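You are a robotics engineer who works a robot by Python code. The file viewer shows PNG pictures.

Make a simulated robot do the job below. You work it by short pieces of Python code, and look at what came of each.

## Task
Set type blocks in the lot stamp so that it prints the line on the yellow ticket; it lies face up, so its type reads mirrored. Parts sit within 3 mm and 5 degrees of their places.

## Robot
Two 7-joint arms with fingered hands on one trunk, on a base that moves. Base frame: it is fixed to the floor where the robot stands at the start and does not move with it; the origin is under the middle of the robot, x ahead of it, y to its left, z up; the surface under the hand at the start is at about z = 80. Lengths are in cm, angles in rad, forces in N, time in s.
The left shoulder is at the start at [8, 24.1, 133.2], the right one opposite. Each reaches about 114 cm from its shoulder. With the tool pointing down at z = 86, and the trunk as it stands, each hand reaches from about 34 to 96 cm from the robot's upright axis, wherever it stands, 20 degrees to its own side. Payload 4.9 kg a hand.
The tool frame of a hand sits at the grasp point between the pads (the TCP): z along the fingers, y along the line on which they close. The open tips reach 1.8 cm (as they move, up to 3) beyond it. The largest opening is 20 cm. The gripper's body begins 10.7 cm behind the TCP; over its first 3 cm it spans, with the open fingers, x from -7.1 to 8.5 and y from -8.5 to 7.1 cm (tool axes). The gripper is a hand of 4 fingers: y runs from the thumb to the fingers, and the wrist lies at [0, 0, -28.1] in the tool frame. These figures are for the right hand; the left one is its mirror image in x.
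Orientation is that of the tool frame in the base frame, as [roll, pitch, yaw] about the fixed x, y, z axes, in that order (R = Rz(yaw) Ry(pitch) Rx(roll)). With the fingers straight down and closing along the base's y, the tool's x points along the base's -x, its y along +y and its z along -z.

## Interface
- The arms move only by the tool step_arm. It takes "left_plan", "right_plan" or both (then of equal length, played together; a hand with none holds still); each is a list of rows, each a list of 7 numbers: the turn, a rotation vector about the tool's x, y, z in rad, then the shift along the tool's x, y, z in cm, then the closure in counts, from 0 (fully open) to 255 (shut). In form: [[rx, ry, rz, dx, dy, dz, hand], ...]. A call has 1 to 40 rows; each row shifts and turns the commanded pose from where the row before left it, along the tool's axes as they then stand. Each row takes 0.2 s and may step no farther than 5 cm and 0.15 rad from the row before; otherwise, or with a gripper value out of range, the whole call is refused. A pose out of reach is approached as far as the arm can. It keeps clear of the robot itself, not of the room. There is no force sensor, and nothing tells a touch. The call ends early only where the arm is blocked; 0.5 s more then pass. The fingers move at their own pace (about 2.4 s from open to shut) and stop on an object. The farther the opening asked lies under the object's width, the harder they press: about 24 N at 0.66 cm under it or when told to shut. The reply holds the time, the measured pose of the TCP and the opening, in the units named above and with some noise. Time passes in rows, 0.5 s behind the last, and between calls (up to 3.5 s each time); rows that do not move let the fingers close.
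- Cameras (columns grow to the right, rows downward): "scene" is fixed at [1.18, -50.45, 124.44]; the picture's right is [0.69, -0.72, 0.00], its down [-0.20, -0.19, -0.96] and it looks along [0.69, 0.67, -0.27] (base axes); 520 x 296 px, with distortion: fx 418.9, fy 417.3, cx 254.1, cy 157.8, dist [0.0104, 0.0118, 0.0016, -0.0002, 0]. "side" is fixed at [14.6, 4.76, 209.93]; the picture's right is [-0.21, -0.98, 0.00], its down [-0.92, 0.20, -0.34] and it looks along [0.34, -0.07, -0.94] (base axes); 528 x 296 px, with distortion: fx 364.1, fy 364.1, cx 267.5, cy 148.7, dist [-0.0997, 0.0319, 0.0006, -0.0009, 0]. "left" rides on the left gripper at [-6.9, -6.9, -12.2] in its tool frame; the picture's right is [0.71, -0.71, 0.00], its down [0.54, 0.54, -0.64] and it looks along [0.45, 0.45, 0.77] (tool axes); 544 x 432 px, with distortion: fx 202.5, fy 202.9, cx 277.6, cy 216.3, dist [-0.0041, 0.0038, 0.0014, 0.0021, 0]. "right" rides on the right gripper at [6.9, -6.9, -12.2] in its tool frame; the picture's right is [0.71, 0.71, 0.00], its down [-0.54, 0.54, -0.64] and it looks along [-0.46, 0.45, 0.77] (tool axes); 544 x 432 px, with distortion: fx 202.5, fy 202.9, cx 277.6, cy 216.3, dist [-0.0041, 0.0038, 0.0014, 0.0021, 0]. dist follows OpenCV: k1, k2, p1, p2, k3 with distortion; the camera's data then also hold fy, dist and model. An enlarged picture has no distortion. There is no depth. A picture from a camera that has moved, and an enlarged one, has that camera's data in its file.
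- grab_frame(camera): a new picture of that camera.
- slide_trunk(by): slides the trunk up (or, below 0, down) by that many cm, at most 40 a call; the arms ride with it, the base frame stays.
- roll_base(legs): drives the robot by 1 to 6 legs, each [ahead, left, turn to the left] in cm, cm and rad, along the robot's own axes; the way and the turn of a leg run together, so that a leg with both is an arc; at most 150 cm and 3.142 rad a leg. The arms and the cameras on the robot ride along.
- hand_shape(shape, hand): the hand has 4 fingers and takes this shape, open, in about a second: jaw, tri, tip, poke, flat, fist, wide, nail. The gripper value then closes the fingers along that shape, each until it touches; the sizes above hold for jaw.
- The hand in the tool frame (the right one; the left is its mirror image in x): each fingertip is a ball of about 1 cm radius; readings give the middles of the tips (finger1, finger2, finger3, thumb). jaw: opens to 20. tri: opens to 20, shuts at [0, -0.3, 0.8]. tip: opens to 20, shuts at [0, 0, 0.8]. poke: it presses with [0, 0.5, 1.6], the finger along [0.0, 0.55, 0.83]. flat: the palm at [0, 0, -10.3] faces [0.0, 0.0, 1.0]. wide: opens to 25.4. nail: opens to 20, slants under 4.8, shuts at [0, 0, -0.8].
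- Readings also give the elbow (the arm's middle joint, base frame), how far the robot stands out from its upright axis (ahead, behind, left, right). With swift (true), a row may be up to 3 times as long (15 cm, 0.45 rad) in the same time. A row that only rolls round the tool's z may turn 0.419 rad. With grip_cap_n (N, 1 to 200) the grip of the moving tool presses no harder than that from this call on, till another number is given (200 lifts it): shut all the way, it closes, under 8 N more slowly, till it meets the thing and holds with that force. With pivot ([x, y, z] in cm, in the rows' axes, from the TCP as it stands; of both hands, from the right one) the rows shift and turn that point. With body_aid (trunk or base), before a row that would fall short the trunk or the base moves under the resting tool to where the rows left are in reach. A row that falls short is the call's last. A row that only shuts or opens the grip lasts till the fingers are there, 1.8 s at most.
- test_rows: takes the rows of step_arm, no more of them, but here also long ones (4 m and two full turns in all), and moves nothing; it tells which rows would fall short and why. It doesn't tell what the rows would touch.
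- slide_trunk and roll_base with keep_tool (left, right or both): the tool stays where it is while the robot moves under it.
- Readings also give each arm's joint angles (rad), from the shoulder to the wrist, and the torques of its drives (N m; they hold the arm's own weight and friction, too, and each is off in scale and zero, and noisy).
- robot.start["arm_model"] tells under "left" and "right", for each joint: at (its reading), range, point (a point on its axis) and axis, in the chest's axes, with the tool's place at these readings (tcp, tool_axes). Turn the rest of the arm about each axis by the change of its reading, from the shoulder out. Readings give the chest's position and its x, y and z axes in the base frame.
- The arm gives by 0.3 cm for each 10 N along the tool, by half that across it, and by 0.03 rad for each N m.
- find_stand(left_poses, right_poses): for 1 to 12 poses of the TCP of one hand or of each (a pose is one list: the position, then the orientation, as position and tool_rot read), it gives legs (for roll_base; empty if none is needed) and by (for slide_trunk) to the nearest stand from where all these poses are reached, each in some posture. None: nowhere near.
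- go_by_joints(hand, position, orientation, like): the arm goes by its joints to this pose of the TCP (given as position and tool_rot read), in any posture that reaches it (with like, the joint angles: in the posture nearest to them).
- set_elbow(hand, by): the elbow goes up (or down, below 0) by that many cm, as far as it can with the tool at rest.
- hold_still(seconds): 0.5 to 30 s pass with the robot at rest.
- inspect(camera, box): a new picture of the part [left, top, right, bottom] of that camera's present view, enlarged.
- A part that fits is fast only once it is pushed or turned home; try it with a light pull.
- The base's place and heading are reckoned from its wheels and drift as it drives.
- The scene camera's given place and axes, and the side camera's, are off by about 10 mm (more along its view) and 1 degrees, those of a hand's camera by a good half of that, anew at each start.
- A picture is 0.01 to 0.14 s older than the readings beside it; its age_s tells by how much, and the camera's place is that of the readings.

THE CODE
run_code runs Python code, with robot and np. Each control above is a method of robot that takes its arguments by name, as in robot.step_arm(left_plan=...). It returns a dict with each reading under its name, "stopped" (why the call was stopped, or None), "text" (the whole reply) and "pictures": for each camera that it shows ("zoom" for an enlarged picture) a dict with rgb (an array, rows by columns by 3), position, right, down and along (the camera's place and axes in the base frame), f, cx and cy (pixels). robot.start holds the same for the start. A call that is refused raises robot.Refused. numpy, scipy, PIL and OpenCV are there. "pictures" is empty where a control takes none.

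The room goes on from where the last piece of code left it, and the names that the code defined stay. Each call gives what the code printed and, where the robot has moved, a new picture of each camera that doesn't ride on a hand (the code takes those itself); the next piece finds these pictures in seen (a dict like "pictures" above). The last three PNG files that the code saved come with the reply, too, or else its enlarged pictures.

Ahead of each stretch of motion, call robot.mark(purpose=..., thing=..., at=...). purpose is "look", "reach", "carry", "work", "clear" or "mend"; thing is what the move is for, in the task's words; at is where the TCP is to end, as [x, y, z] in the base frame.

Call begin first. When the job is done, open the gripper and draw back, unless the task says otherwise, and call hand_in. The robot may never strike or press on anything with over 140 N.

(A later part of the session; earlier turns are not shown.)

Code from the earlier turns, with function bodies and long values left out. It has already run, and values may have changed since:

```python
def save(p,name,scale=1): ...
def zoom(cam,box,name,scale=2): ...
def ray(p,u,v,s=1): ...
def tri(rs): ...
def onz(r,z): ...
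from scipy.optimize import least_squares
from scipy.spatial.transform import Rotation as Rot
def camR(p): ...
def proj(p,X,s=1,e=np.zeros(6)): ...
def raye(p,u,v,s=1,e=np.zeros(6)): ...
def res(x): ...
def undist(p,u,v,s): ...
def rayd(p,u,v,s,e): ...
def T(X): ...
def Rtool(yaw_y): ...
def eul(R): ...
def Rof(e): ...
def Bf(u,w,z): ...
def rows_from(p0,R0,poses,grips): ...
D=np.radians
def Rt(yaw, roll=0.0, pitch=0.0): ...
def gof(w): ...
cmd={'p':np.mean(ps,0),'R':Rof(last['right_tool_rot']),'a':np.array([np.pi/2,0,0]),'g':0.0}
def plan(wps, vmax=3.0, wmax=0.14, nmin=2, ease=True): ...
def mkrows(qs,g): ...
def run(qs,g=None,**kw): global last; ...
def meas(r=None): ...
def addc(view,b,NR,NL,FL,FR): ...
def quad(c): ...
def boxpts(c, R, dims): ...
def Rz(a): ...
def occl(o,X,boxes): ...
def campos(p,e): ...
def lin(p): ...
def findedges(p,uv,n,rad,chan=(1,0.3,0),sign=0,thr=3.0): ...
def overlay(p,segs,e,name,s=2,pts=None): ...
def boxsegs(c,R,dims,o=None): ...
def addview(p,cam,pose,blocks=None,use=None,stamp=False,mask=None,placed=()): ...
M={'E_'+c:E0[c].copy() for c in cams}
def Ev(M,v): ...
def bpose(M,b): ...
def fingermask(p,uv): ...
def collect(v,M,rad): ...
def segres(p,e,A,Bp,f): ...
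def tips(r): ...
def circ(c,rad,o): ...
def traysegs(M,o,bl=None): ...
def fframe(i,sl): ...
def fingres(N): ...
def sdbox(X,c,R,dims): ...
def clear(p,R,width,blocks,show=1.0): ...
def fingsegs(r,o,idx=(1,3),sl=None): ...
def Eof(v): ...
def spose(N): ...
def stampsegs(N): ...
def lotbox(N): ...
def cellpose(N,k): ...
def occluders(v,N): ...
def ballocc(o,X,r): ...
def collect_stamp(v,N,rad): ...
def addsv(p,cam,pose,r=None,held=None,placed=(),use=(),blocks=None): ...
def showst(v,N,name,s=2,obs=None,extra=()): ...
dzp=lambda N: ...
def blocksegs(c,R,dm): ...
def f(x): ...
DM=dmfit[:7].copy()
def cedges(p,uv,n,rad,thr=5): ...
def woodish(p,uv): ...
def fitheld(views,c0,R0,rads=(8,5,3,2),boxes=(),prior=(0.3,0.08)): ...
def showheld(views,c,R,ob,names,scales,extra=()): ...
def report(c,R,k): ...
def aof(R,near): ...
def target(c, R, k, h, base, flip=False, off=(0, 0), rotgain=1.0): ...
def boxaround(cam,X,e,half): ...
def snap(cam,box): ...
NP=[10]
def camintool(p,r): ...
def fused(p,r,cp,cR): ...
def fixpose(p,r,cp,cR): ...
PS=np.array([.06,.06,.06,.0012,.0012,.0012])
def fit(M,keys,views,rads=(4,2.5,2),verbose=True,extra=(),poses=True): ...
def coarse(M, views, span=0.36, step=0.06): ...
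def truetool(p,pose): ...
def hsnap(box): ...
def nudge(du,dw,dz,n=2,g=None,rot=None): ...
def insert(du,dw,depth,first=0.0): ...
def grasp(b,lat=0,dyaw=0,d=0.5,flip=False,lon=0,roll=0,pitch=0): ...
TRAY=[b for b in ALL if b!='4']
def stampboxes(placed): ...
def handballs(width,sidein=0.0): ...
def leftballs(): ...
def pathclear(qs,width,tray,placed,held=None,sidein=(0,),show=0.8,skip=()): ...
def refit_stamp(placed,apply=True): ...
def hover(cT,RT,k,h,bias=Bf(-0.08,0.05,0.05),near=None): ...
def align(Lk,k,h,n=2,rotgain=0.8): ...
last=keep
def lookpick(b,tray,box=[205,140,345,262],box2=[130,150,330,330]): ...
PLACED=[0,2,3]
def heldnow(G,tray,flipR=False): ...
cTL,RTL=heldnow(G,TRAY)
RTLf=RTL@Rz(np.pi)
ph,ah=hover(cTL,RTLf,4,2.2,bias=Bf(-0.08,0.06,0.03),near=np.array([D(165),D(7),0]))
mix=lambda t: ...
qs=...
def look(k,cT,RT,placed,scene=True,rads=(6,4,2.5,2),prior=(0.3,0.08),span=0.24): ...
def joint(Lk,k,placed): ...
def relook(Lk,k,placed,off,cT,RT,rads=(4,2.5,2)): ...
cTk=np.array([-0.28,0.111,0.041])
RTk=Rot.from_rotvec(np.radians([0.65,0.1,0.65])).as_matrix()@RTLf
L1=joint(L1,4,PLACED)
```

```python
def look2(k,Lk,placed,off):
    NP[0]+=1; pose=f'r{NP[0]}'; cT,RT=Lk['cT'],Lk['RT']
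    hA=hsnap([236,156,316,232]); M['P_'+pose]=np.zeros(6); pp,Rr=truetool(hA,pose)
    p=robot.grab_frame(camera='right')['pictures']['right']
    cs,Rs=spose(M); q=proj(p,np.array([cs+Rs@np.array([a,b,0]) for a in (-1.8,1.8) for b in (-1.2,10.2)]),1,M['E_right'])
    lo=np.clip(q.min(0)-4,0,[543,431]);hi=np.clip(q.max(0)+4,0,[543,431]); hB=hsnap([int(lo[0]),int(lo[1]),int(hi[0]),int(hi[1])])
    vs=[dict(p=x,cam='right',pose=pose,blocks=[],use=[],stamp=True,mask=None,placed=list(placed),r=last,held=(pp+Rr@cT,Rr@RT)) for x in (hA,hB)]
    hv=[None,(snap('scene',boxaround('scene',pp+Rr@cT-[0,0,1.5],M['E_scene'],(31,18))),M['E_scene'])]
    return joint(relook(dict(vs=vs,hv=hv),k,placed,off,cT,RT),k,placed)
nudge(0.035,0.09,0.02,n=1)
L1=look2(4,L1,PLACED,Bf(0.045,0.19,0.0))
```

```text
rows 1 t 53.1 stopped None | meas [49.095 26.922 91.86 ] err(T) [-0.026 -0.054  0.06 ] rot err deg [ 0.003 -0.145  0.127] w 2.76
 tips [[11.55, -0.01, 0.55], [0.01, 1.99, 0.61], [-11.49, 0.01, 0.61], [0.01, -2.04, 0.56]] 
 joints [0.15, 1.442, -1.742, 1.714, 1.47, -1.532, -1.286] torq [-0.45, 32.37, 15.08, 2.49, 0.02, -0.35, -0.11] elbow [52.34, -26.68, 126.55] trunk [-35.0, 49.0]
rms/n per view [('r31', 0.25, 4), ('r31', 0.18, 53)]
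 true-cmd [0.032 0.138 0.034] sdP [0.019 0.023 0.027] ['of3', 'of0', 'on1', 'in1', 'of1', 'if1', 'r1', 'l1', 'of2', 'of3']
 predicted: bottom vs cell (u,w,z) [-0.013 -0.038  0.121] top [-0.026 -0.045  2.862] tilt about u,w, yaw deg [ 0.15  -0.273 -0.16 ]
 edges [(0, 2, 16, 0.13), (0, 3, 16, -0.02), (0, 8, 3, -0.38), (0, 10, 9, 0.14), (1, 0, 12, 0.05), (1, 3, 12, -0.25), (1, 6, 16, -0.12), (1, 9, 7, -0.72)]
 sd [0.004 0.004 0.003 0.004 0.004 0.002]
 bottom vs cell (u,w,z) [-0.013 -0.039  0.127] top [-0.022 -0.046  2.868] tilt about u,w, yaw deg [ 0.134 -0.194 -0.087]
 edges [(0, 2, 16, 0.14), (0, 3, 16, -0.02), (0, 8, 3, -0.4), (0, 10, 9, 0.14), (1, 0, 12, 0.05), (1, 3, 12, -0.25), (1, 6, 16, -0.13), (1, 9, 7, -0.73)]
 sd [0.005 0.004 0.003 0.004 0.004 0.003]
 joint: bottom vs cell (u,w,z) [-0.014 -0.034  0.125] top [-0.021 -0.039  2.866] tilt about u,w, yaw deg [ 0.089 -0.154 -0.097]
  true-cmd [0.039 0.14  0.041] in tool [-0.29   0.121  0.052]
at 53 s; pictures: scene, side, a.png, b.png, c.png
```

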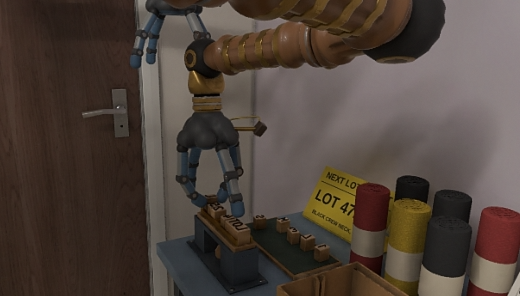

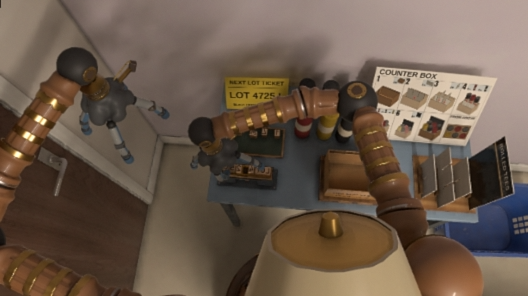

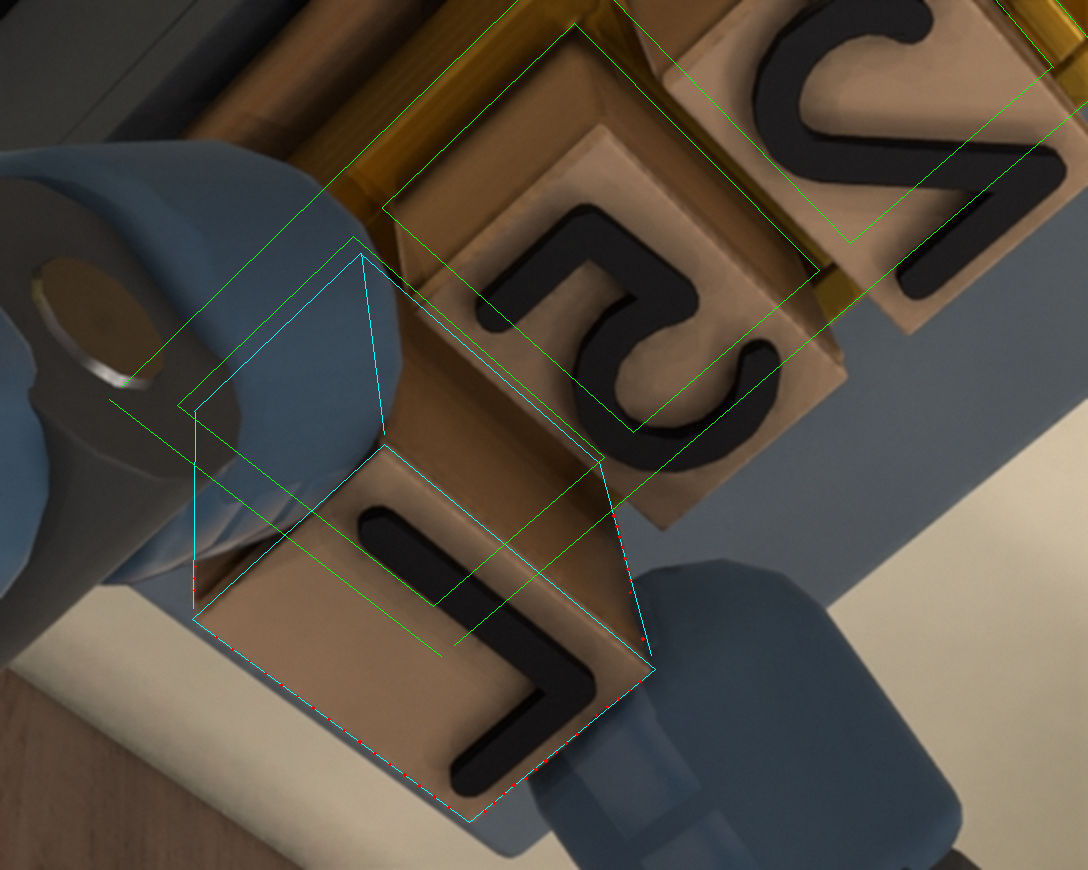

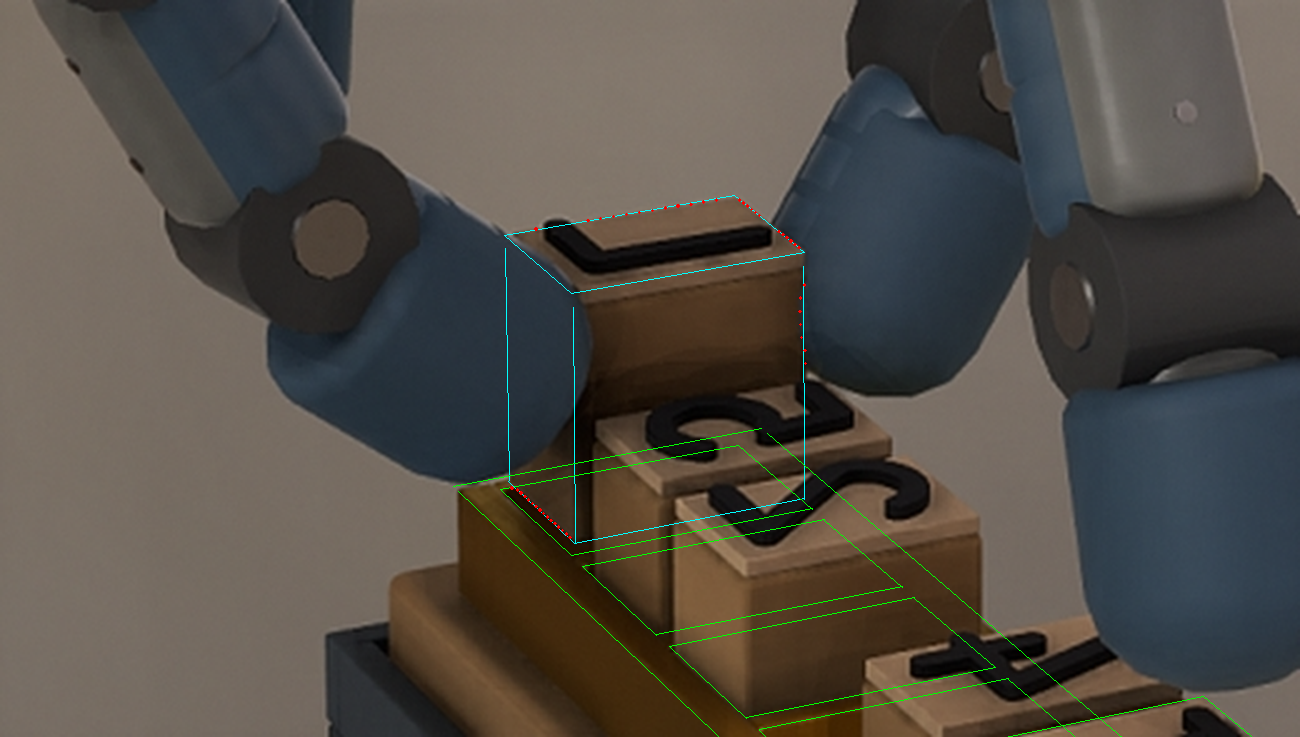

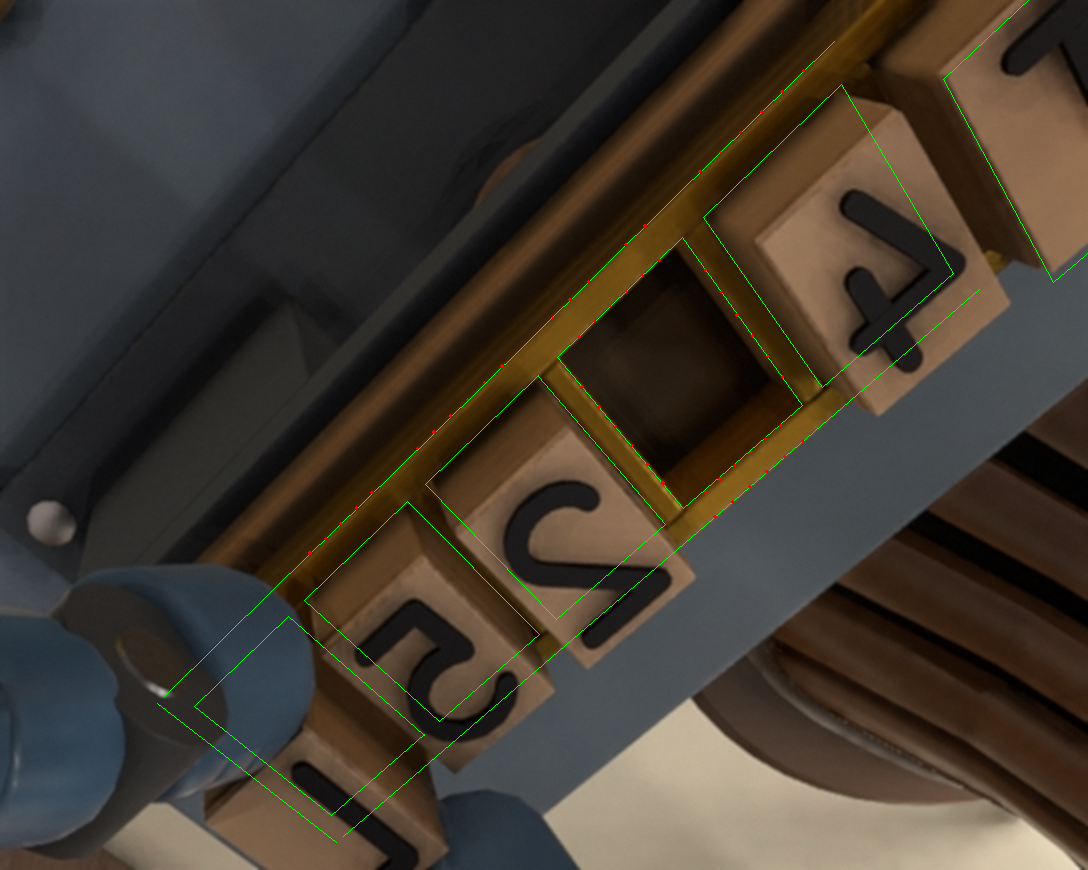

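```python
insert(0.0,0.02,0.82,first=0.08)
L1=look2(4,L1,PLACED,Bf(0.045,0.17,0.08))
```

```text
rows 5 t 54.4 stopped None | meas [49.078 27.011 90.93 ] err(T) [-0.043  0.015 -0.05 ] rot err deg [ 0.003 -0.145  0.127] w 2.76
 tips [[11.55, -0.01, 0.55], [0.01, 1.99, 0.61], [-11.49, 0.01, 0.61], [0.03, -1.86, 0.66]] 
 joints [0.147, 1.431, -1.751, 1.705, 1.459, -1.525, -1.29] torq [-1.15, 32.1, 14.93, 2.81, -0.08, -0.05, -0.08] elbow [52.32, -26.79, 126.32] trunk [-35.0, 49.0]
rms/n per view [('r32', 0.24, 5), ('r32', 0.19, 53)]
 true-cmd [0.063 0.188 0.024] sdP [0.018 0.021 0.026] ['of3', 'of0', 'on1', 'in1', 'of1', 'if1', 'r1', 'l1', 'of2', 'of3']
 predicted: bottom vs cell (u,w,z) [ 0.012  0.033 -0.713] top [0.003 0.03  2.028] tilt about u,w, yaw deg [ 0.079 -0.184 -0.079]
 edges [(0, 2, 16, -0.01), (0, 3, 16, 0.08), (0, 8, 3, -1.07), (1, 0, 12, 0.09), (1, 3, 13, -0.13)]
 sd [0.005 0.004 0.003 0.004 0.005 0.003]
 bottom vs cell (u,w,z) [ 0.009  0.036 -0.684] top [0.003 0.029 2.058] tilt about u,w, yaw deg [ 0.143 -0.131 -0.185]
 edges [(0, 2, 16, -0.01), (0, 3, 16, 0.08), (0, 8, 3, -1.06), (1, 0, 12, 0.09), (1, 3, 13, -0.14)]
 sd [0.006 0.004 0.004 0.005 0.006 0.004]
 joint: bottom vs cell (u,w,z) [ 0.015  0.043 -0.686] top [0.001 0.031 2.055] tilt about u,w, yaw deg [ 0.234 -0.29  -0.293]
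  true-cmd [0.068 0.188 0.028] in tool [-0.289  0.129  0.029]
at 54 s; pictures: scene, side, a.png, b.png, c.png
```

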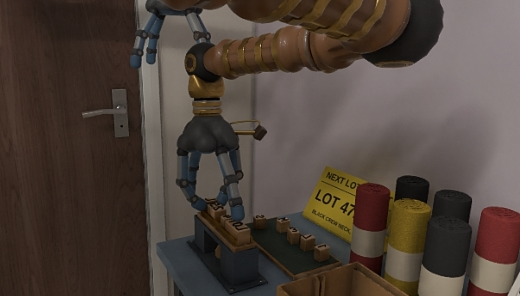

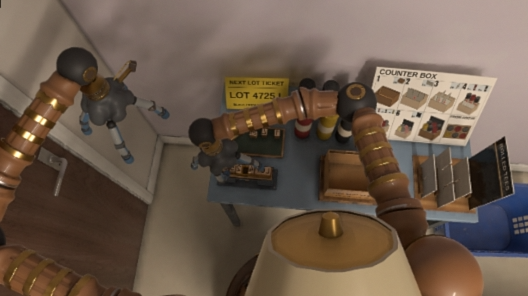

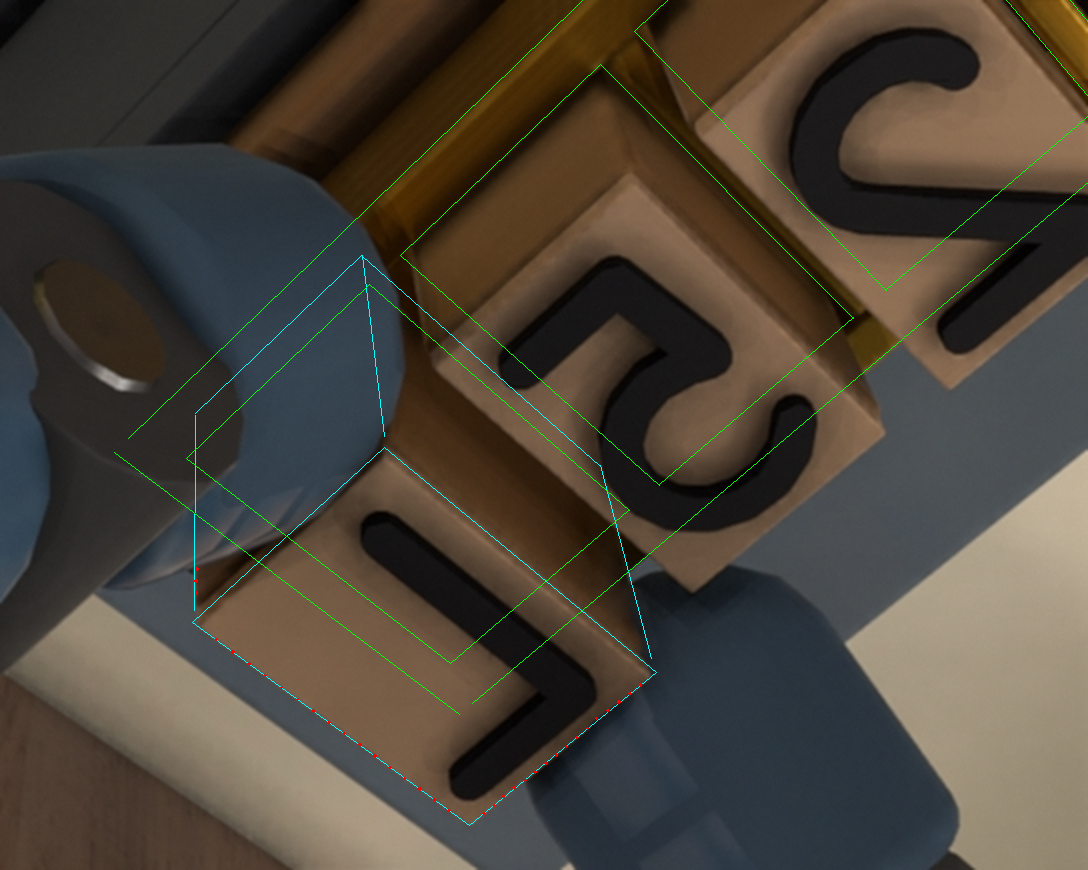

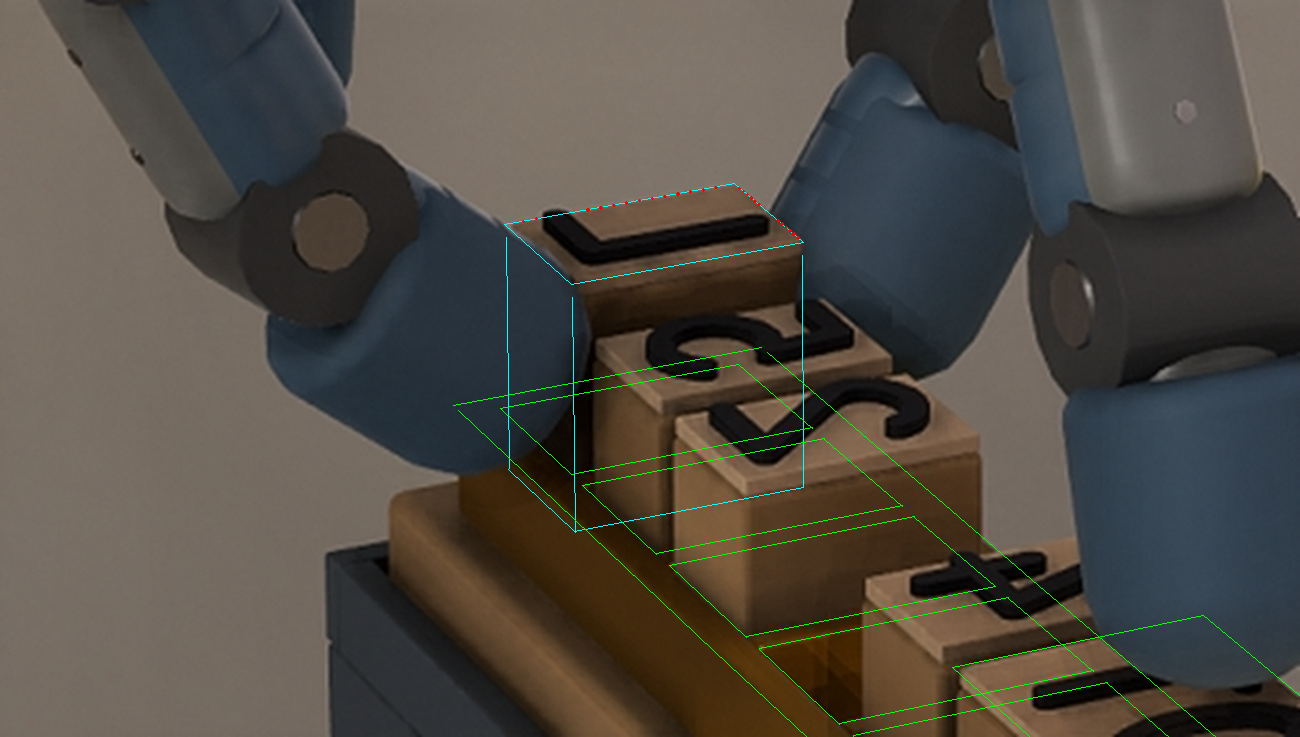

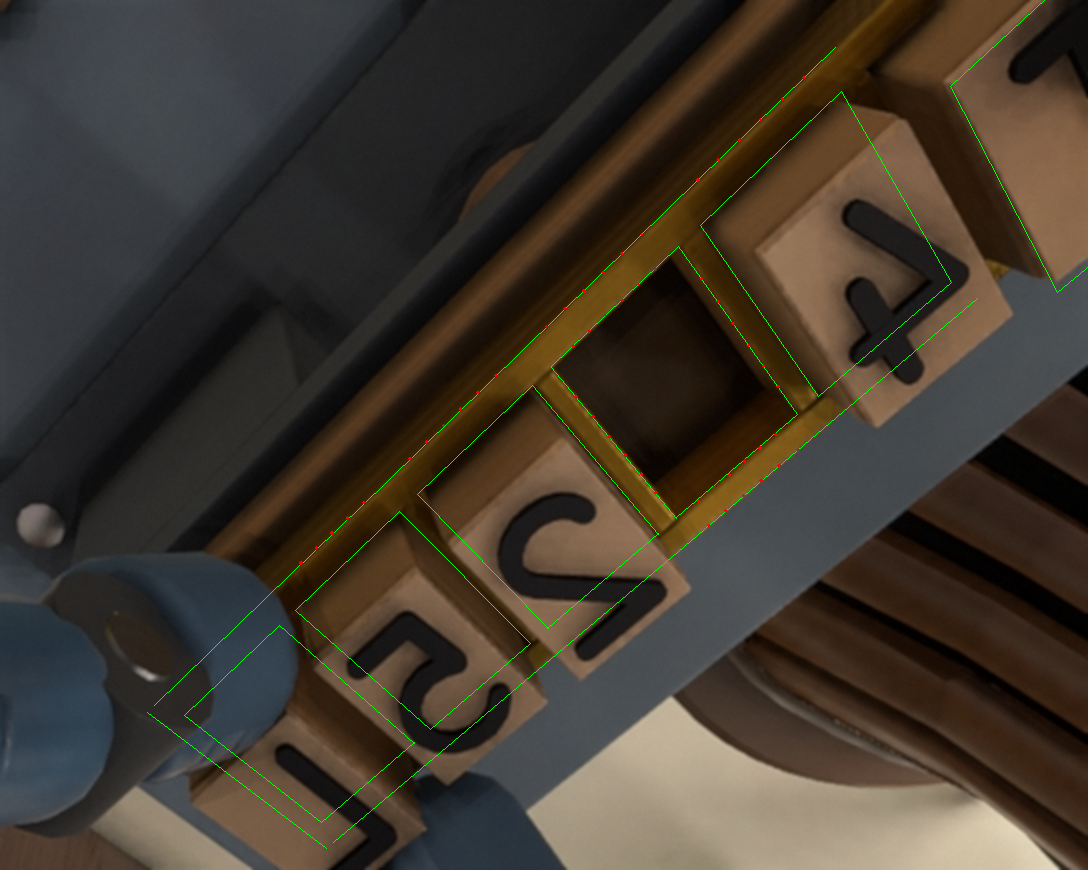

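```python
robot.mark(purpose='clear',thing='type block L',at=(cmd['p']+[0,0,3.2]).tolist())
r=run([np.r_[cmd['p'],cmd['a']]],gof(3.3)); PLACED=[0,2,3,4]
save(snap('scene',[190,195,262,240]),'a.png',2.5)
# where the remaining blocks stand now, from the fixed cameras
vs=[dict(p=snap('scene',[250,205,346,275]),cam='scene',pose='c',blocks=list(TRAY),use=None,stamp=False,mask=None,placed=[]),dict(p=snap('side',[213,120,289,162]),cam='side',pose='s',blocks=list(TRAY),use=['7','1','3'],stamp=False,mask=None,placed=[])]
N=dict(M); fit(N,['b'+x for x in TRAY],vs,rads=(4,2.5)); print({x:np.round(N['b'+x]-M['b'+x],2).tolist() for x in TRAY})
overlay(vs[0]['p'],traysegs(N,campos(vs[0]['p'],M['E_scene']),TRAY),M['E_scene'],'b.png',2.5)
pg,ag=grasp('7',lat=0,dyaw=D(-9),flip=True,d=0.5); print(T(pg),np.degrees(ag))
ph=pg+[0,0,2.4]
p0=cmd['p'].copy();a0=cmd['a'].copy()
qs=plan([(p0+[0,0,3.2],a0),(Bf(54.5,24.3,95.3),(a0*0.6+ag*0.4)),(Bf(63.3,17.8,92.0),ag),(ph+[0,0,2.2],ag),(ph,ag)],vmax=2.6)
for q in qs: print(T(q[:3]),np.degrees(q[3:]).round(1))
pathclear(np.r_[qs,[np.r_[pg,ag]]],3.3,TRAY,PLACED,sidein=(0,),show=2.5); pathclear(np.r_[qs,[np.r_[pg,ag]]],2.4,TRAY,[],sidein=(0.6,),show=1.0); print(robot.test_rows(right_plan=mkrows(qs,cmd['g'])[0])['text'])
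```

```text
rows 1 t 55.3 stopped None | meas [49.097 27.048 90.93 ] err(T) [-0.023  0.053 -0.05 ] rot err deg [ 0.003 -0.145  0.127] w 3.46
 tips [[11.55, -0.01, 0.55], [0.03, 2.32, 0.63], [-11.49, 0.01, 0.61], [-0.05, -2.19, 0.58]] 
 joints [0.147, 1.431, -1.749, 1.705, 1.459, -1.525, -1.29] torq [0.43, 32.82, 14.75, 4.0, -0.11, -0.21, -0.09] elbow [52.32, -26.79, 126.32] trunk [-35.0, 49.0]
rms/n per view [('c', 0.3, 178), ('s', 0.14, 96)]
{'7': [-0.0, -0.01, -0.01], '1': [-0.0, -0.01, 0.0], '3': [-0.0, -0.01, -0.01], 'S': [-0.03, -0.1, -0.03], 'M': [-0.02, -0.03, 0.12]}
[66.324 15.647 83.819] [151.889   0.      0.   ]
[49.121 26.995 91.744] [164.6   7.2  -1.4]
[49.121 26.995 93.6  ] [164.6   7.2  -1.4]
[50.578 26.317 94.878] [163.2   6.4  -1.3]
[52.714 25.272 95.198] [161.2   5.3  -1. ]
[54.81  24.109 95.295] [159.2   4.2  -0.8]
[56.788 22.778 95.028] [157.2   3.   -0.6]
[58.657 21.386 94.456] [155.1   1.8  -0.4]
[60.444 19.991 93.666] [153.4   0.8  -0.2]
[62.178 18.637 92.707] [152.2   0.2  -0. ]
[63.891 17.375 91.595] [151.9   0.    0. ]
[65.483 16.242 90.208] [151.9   0.    0. ]
[66.324 15.647 88.14 ] [151.9   0.    0. ]
[66.324 15.647 86.699] [151.9   0.    0. ]
[66.324 15.647 86.219] [151.9   0.    0. ]
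clear: {'finger-frame': (0.82, 1), 'finger-cradle': (1.59, 1), 'finger-c2': (2.04, 1), 'finger-c3': (0.53, 1), 'finger-c4': (0.41, 1), 'thumb-frame': (0.78, 1), 'thumb-cradle': (1.45, 1), 'thumb-c2': (2.28, 1), 'thumb-c3': (0.72, 1), 'thumb-c4': (0.52, 1), 'side+x-red': (1.05, 15), 'cam-red': (1.52, 15), 'finger-7': (0.45, 15), 'thumb-7': (0.45, 15), 'finger-3': (1.34, 15), 'finger-tray': (0.95, 15), 'thumb-1': (2.47, 15), 'thumb-tray': (0.95, 15), 'finger-table': (1.77, 15), 'thumb-table': (1.77, 15)}
clear: {'finger-frame': (0.59, 1), 'thumb-frame': (0.53, 1), 'finger-7': (0.0, 15), 'thumb-7': (0.0, 15), 'finger-tray': (0.95, 15), 'thumb-tray': (0.95, 15)}
every row is in reach
right fingertips at the last pose, as now bent (base frame): [[62.6, -14.8, 85.6], [66.0, -3.6, 85.6], [73.4, 5.5, 85.7], [69.9, -5.7, 85.7]]
at 55 s; pictures: scene, side, a.png, b.png
```

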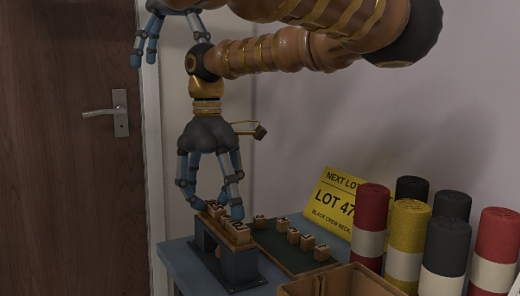

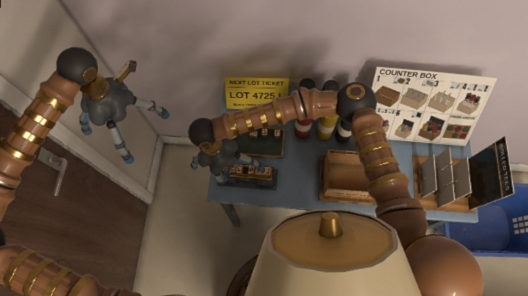

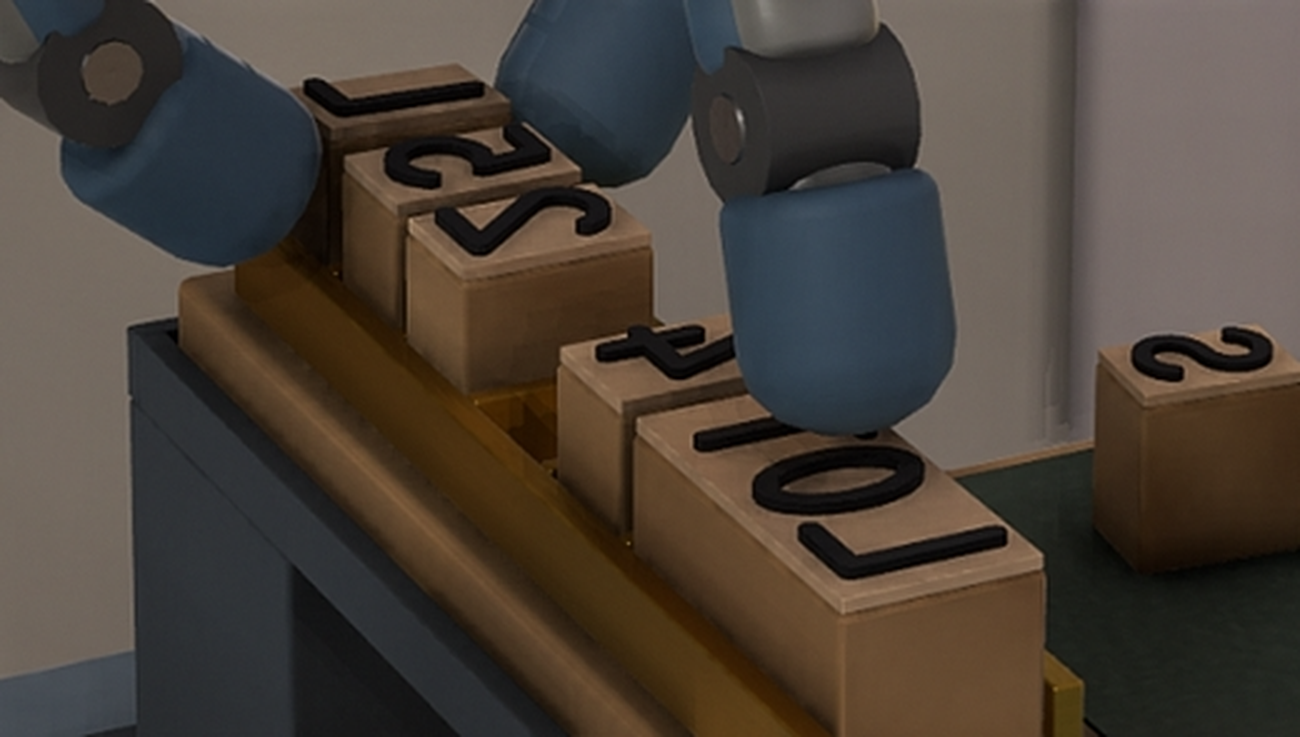

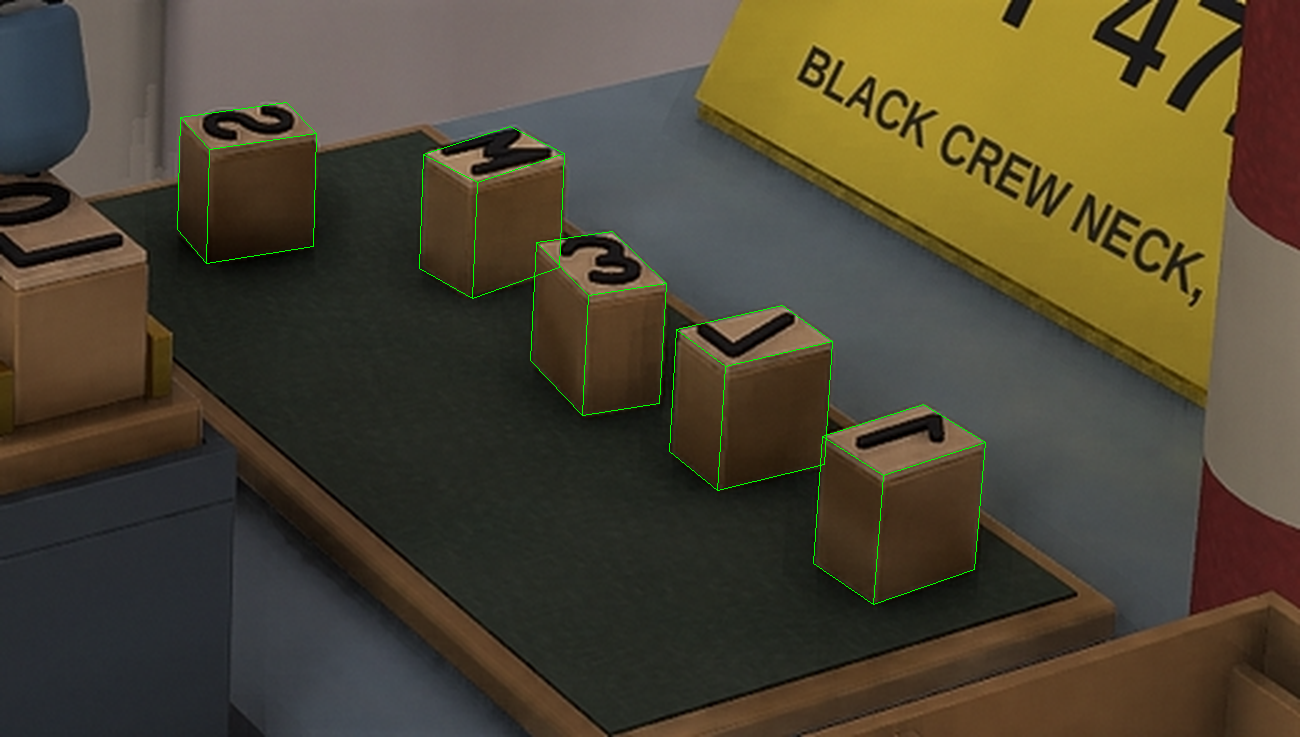

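```python
r=run([np.r_[cmd['p'],cmd['a']]]*2,gof(4.0))
save(snap('scene',[190,195,262,240]),'a.png',2.5); save(snap('right',[225,140,335,240]),'b.png',2)
```

```text
rows 2 t 56.4 stopped None | meas [49.091 27.036 90.94 ] err(T) [-0.03  0.04 -0.04] rot err deg [ 0.003 -0.145  0.127] w 3.99
 tips [[14.52, 0.01, -1.31], [-0.01, 2.94, 0.83], [-14.57, 0.04, -1.34], [0.0, -2.87, 0.76]] 
 joints [0.147, 1.431, -1.749, 1.705, 1.459, -1.525, -1.29] torq [-0.93, 32.18, 13.79, 3.14, -0.08, -0.29, 0.02] elbow [52.32, -26.79, 126.32] trunk [-35.0, 49.0]
at 56 s; pictures: scene, side, a.png, b.png
```

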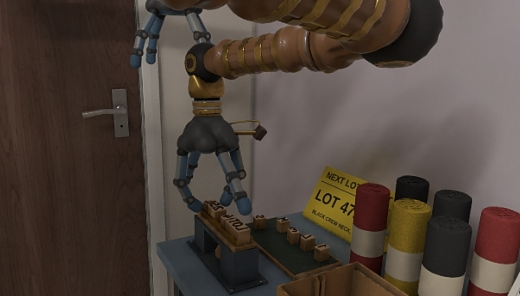

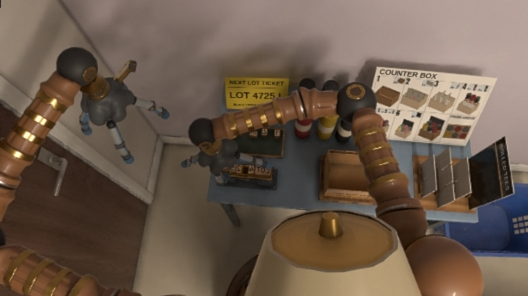

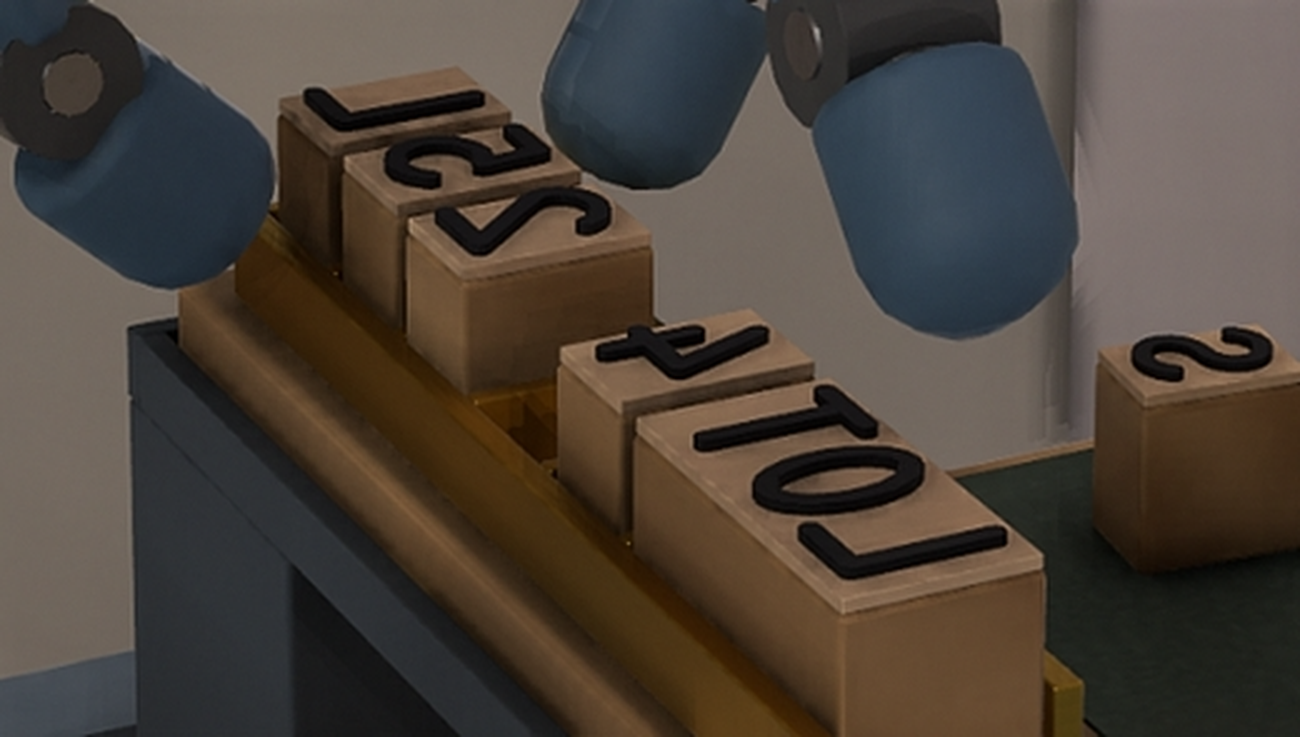

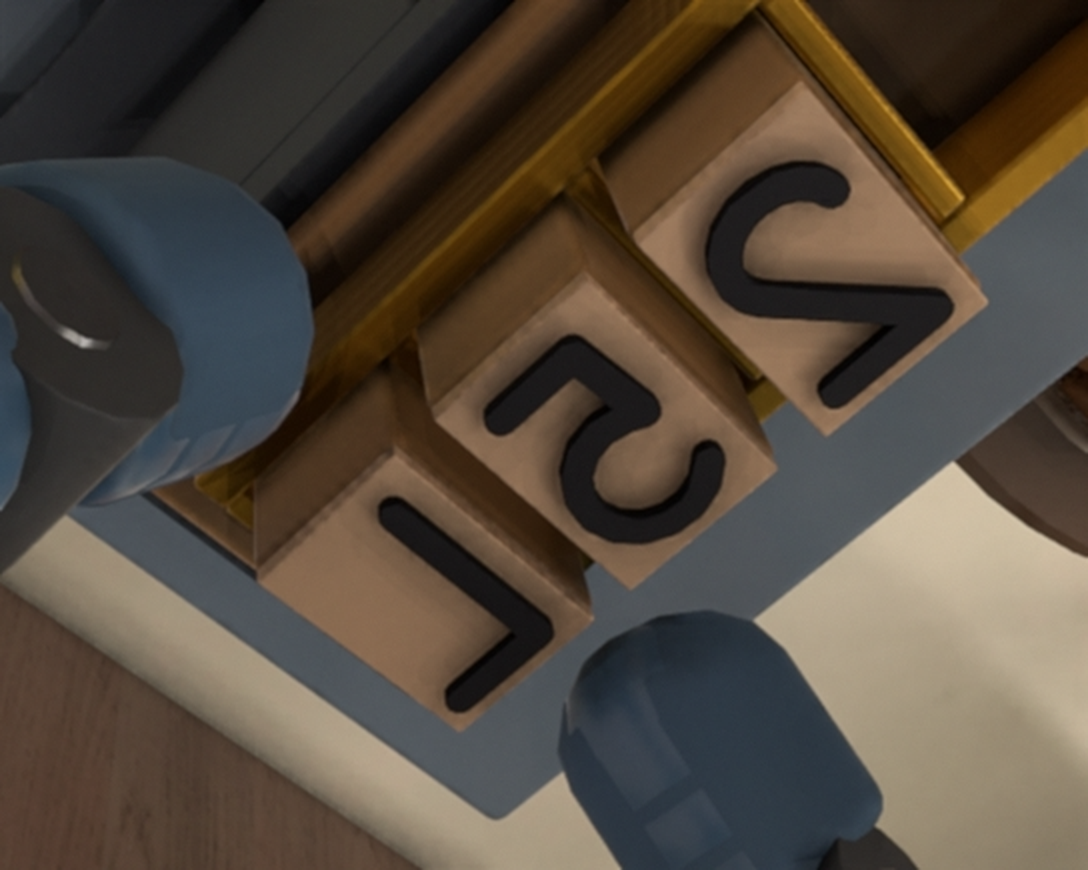

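```python
pt=pg-Bf(0.14,0.08,0.04)
qs=plan([(p0+[0,0,3.2],a0),(Bf(54.5,24.3,95.3),(a0*0.6+ag*0.4)),(Bf(63.3,17.9,91.5),ag),(pt+[0,0,4.0],ag),(pt,ag)],vmax=2.4)
pathclear(qs,3.5,TRAY,PLACED,show=1.6)
robot.mark(purpose='reach',thing='type block 7',at=pg.tolist())
r=run(qs,[gof(4.0)]*3+[gof(3.5)]*(len(qs)-3))
for x in TRAY: M['b'+x]=M['b'+x]
G=lookpick('7',TRAY,box=[205,140,345,262],box2=[190,100,430,300])
save(robot.grab_frame(camera='right')['pictures']['right'],'c.png',2)
```

```text
clear: {'finger-frame': (0.88, 1), 'finger-cradle': (1.6, 1), 'finger-c3': (0.62, 1), 'finger-c4': (0.51, 1), 'thumb-frame': (0.84, 1), 'thumb-cradle': (1.46, 1), 'thumb-c3': (0.82, 1), 'thumb-c4': (0.62, 1), 'side+x-red': (1.17, 15), 'cam-red': (1.39, 15), 'thumb-7': (0.41, 15), 'finger-7': (0.68, 14), 'finger-3': (1.5, 15), 'finger-tray': (0.91, 15), 'thumb-tray': (0.91, 15)}
rows 15 t 59.9 stopped None | meas [66.184 15.609 83.89 ] err(T) [-0.     0.043  0.111] rot err deg [-0.149  0.    -0.253] w 3.56
 tips [[14.57, 0.01, -1.45], [-0.05, 2.74, 0.84], [-14.57, 0.04, -1.34], [0.03, -2.71, 0.79]] 
 joints [0.471, 1.363, -1.82, 1.604, 1.347, -1.332, -1.468] torq [-0.83, 32.16, 14.44, 3.25, -0.09, -0.01, -0.11] elbow [48.38, -40.56, 122.74] trunk [-35.0, 49.0]
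rms/n per view [('r33', 0.24, 119), ('r33', 0.18, 170)]
rms/n per view [('r33', 0.19, 119), ('r33', 0.16, 170)]
 moved: {}
 true-cmd [0.141 0.158 0.056]
 block in tool [ 0.078 -0.012  0.216] clear finger-7:0.58 thumb-7:0.57 side+x-red:1.01 cam-red:1.63
 balls in block frame [array([ 2.59, -0.31, -0.5 ]), array([-2.59,  0.47, -0.5 ])]
at 60 s; pictures: scene, side, a.png, b.png, c.png
```

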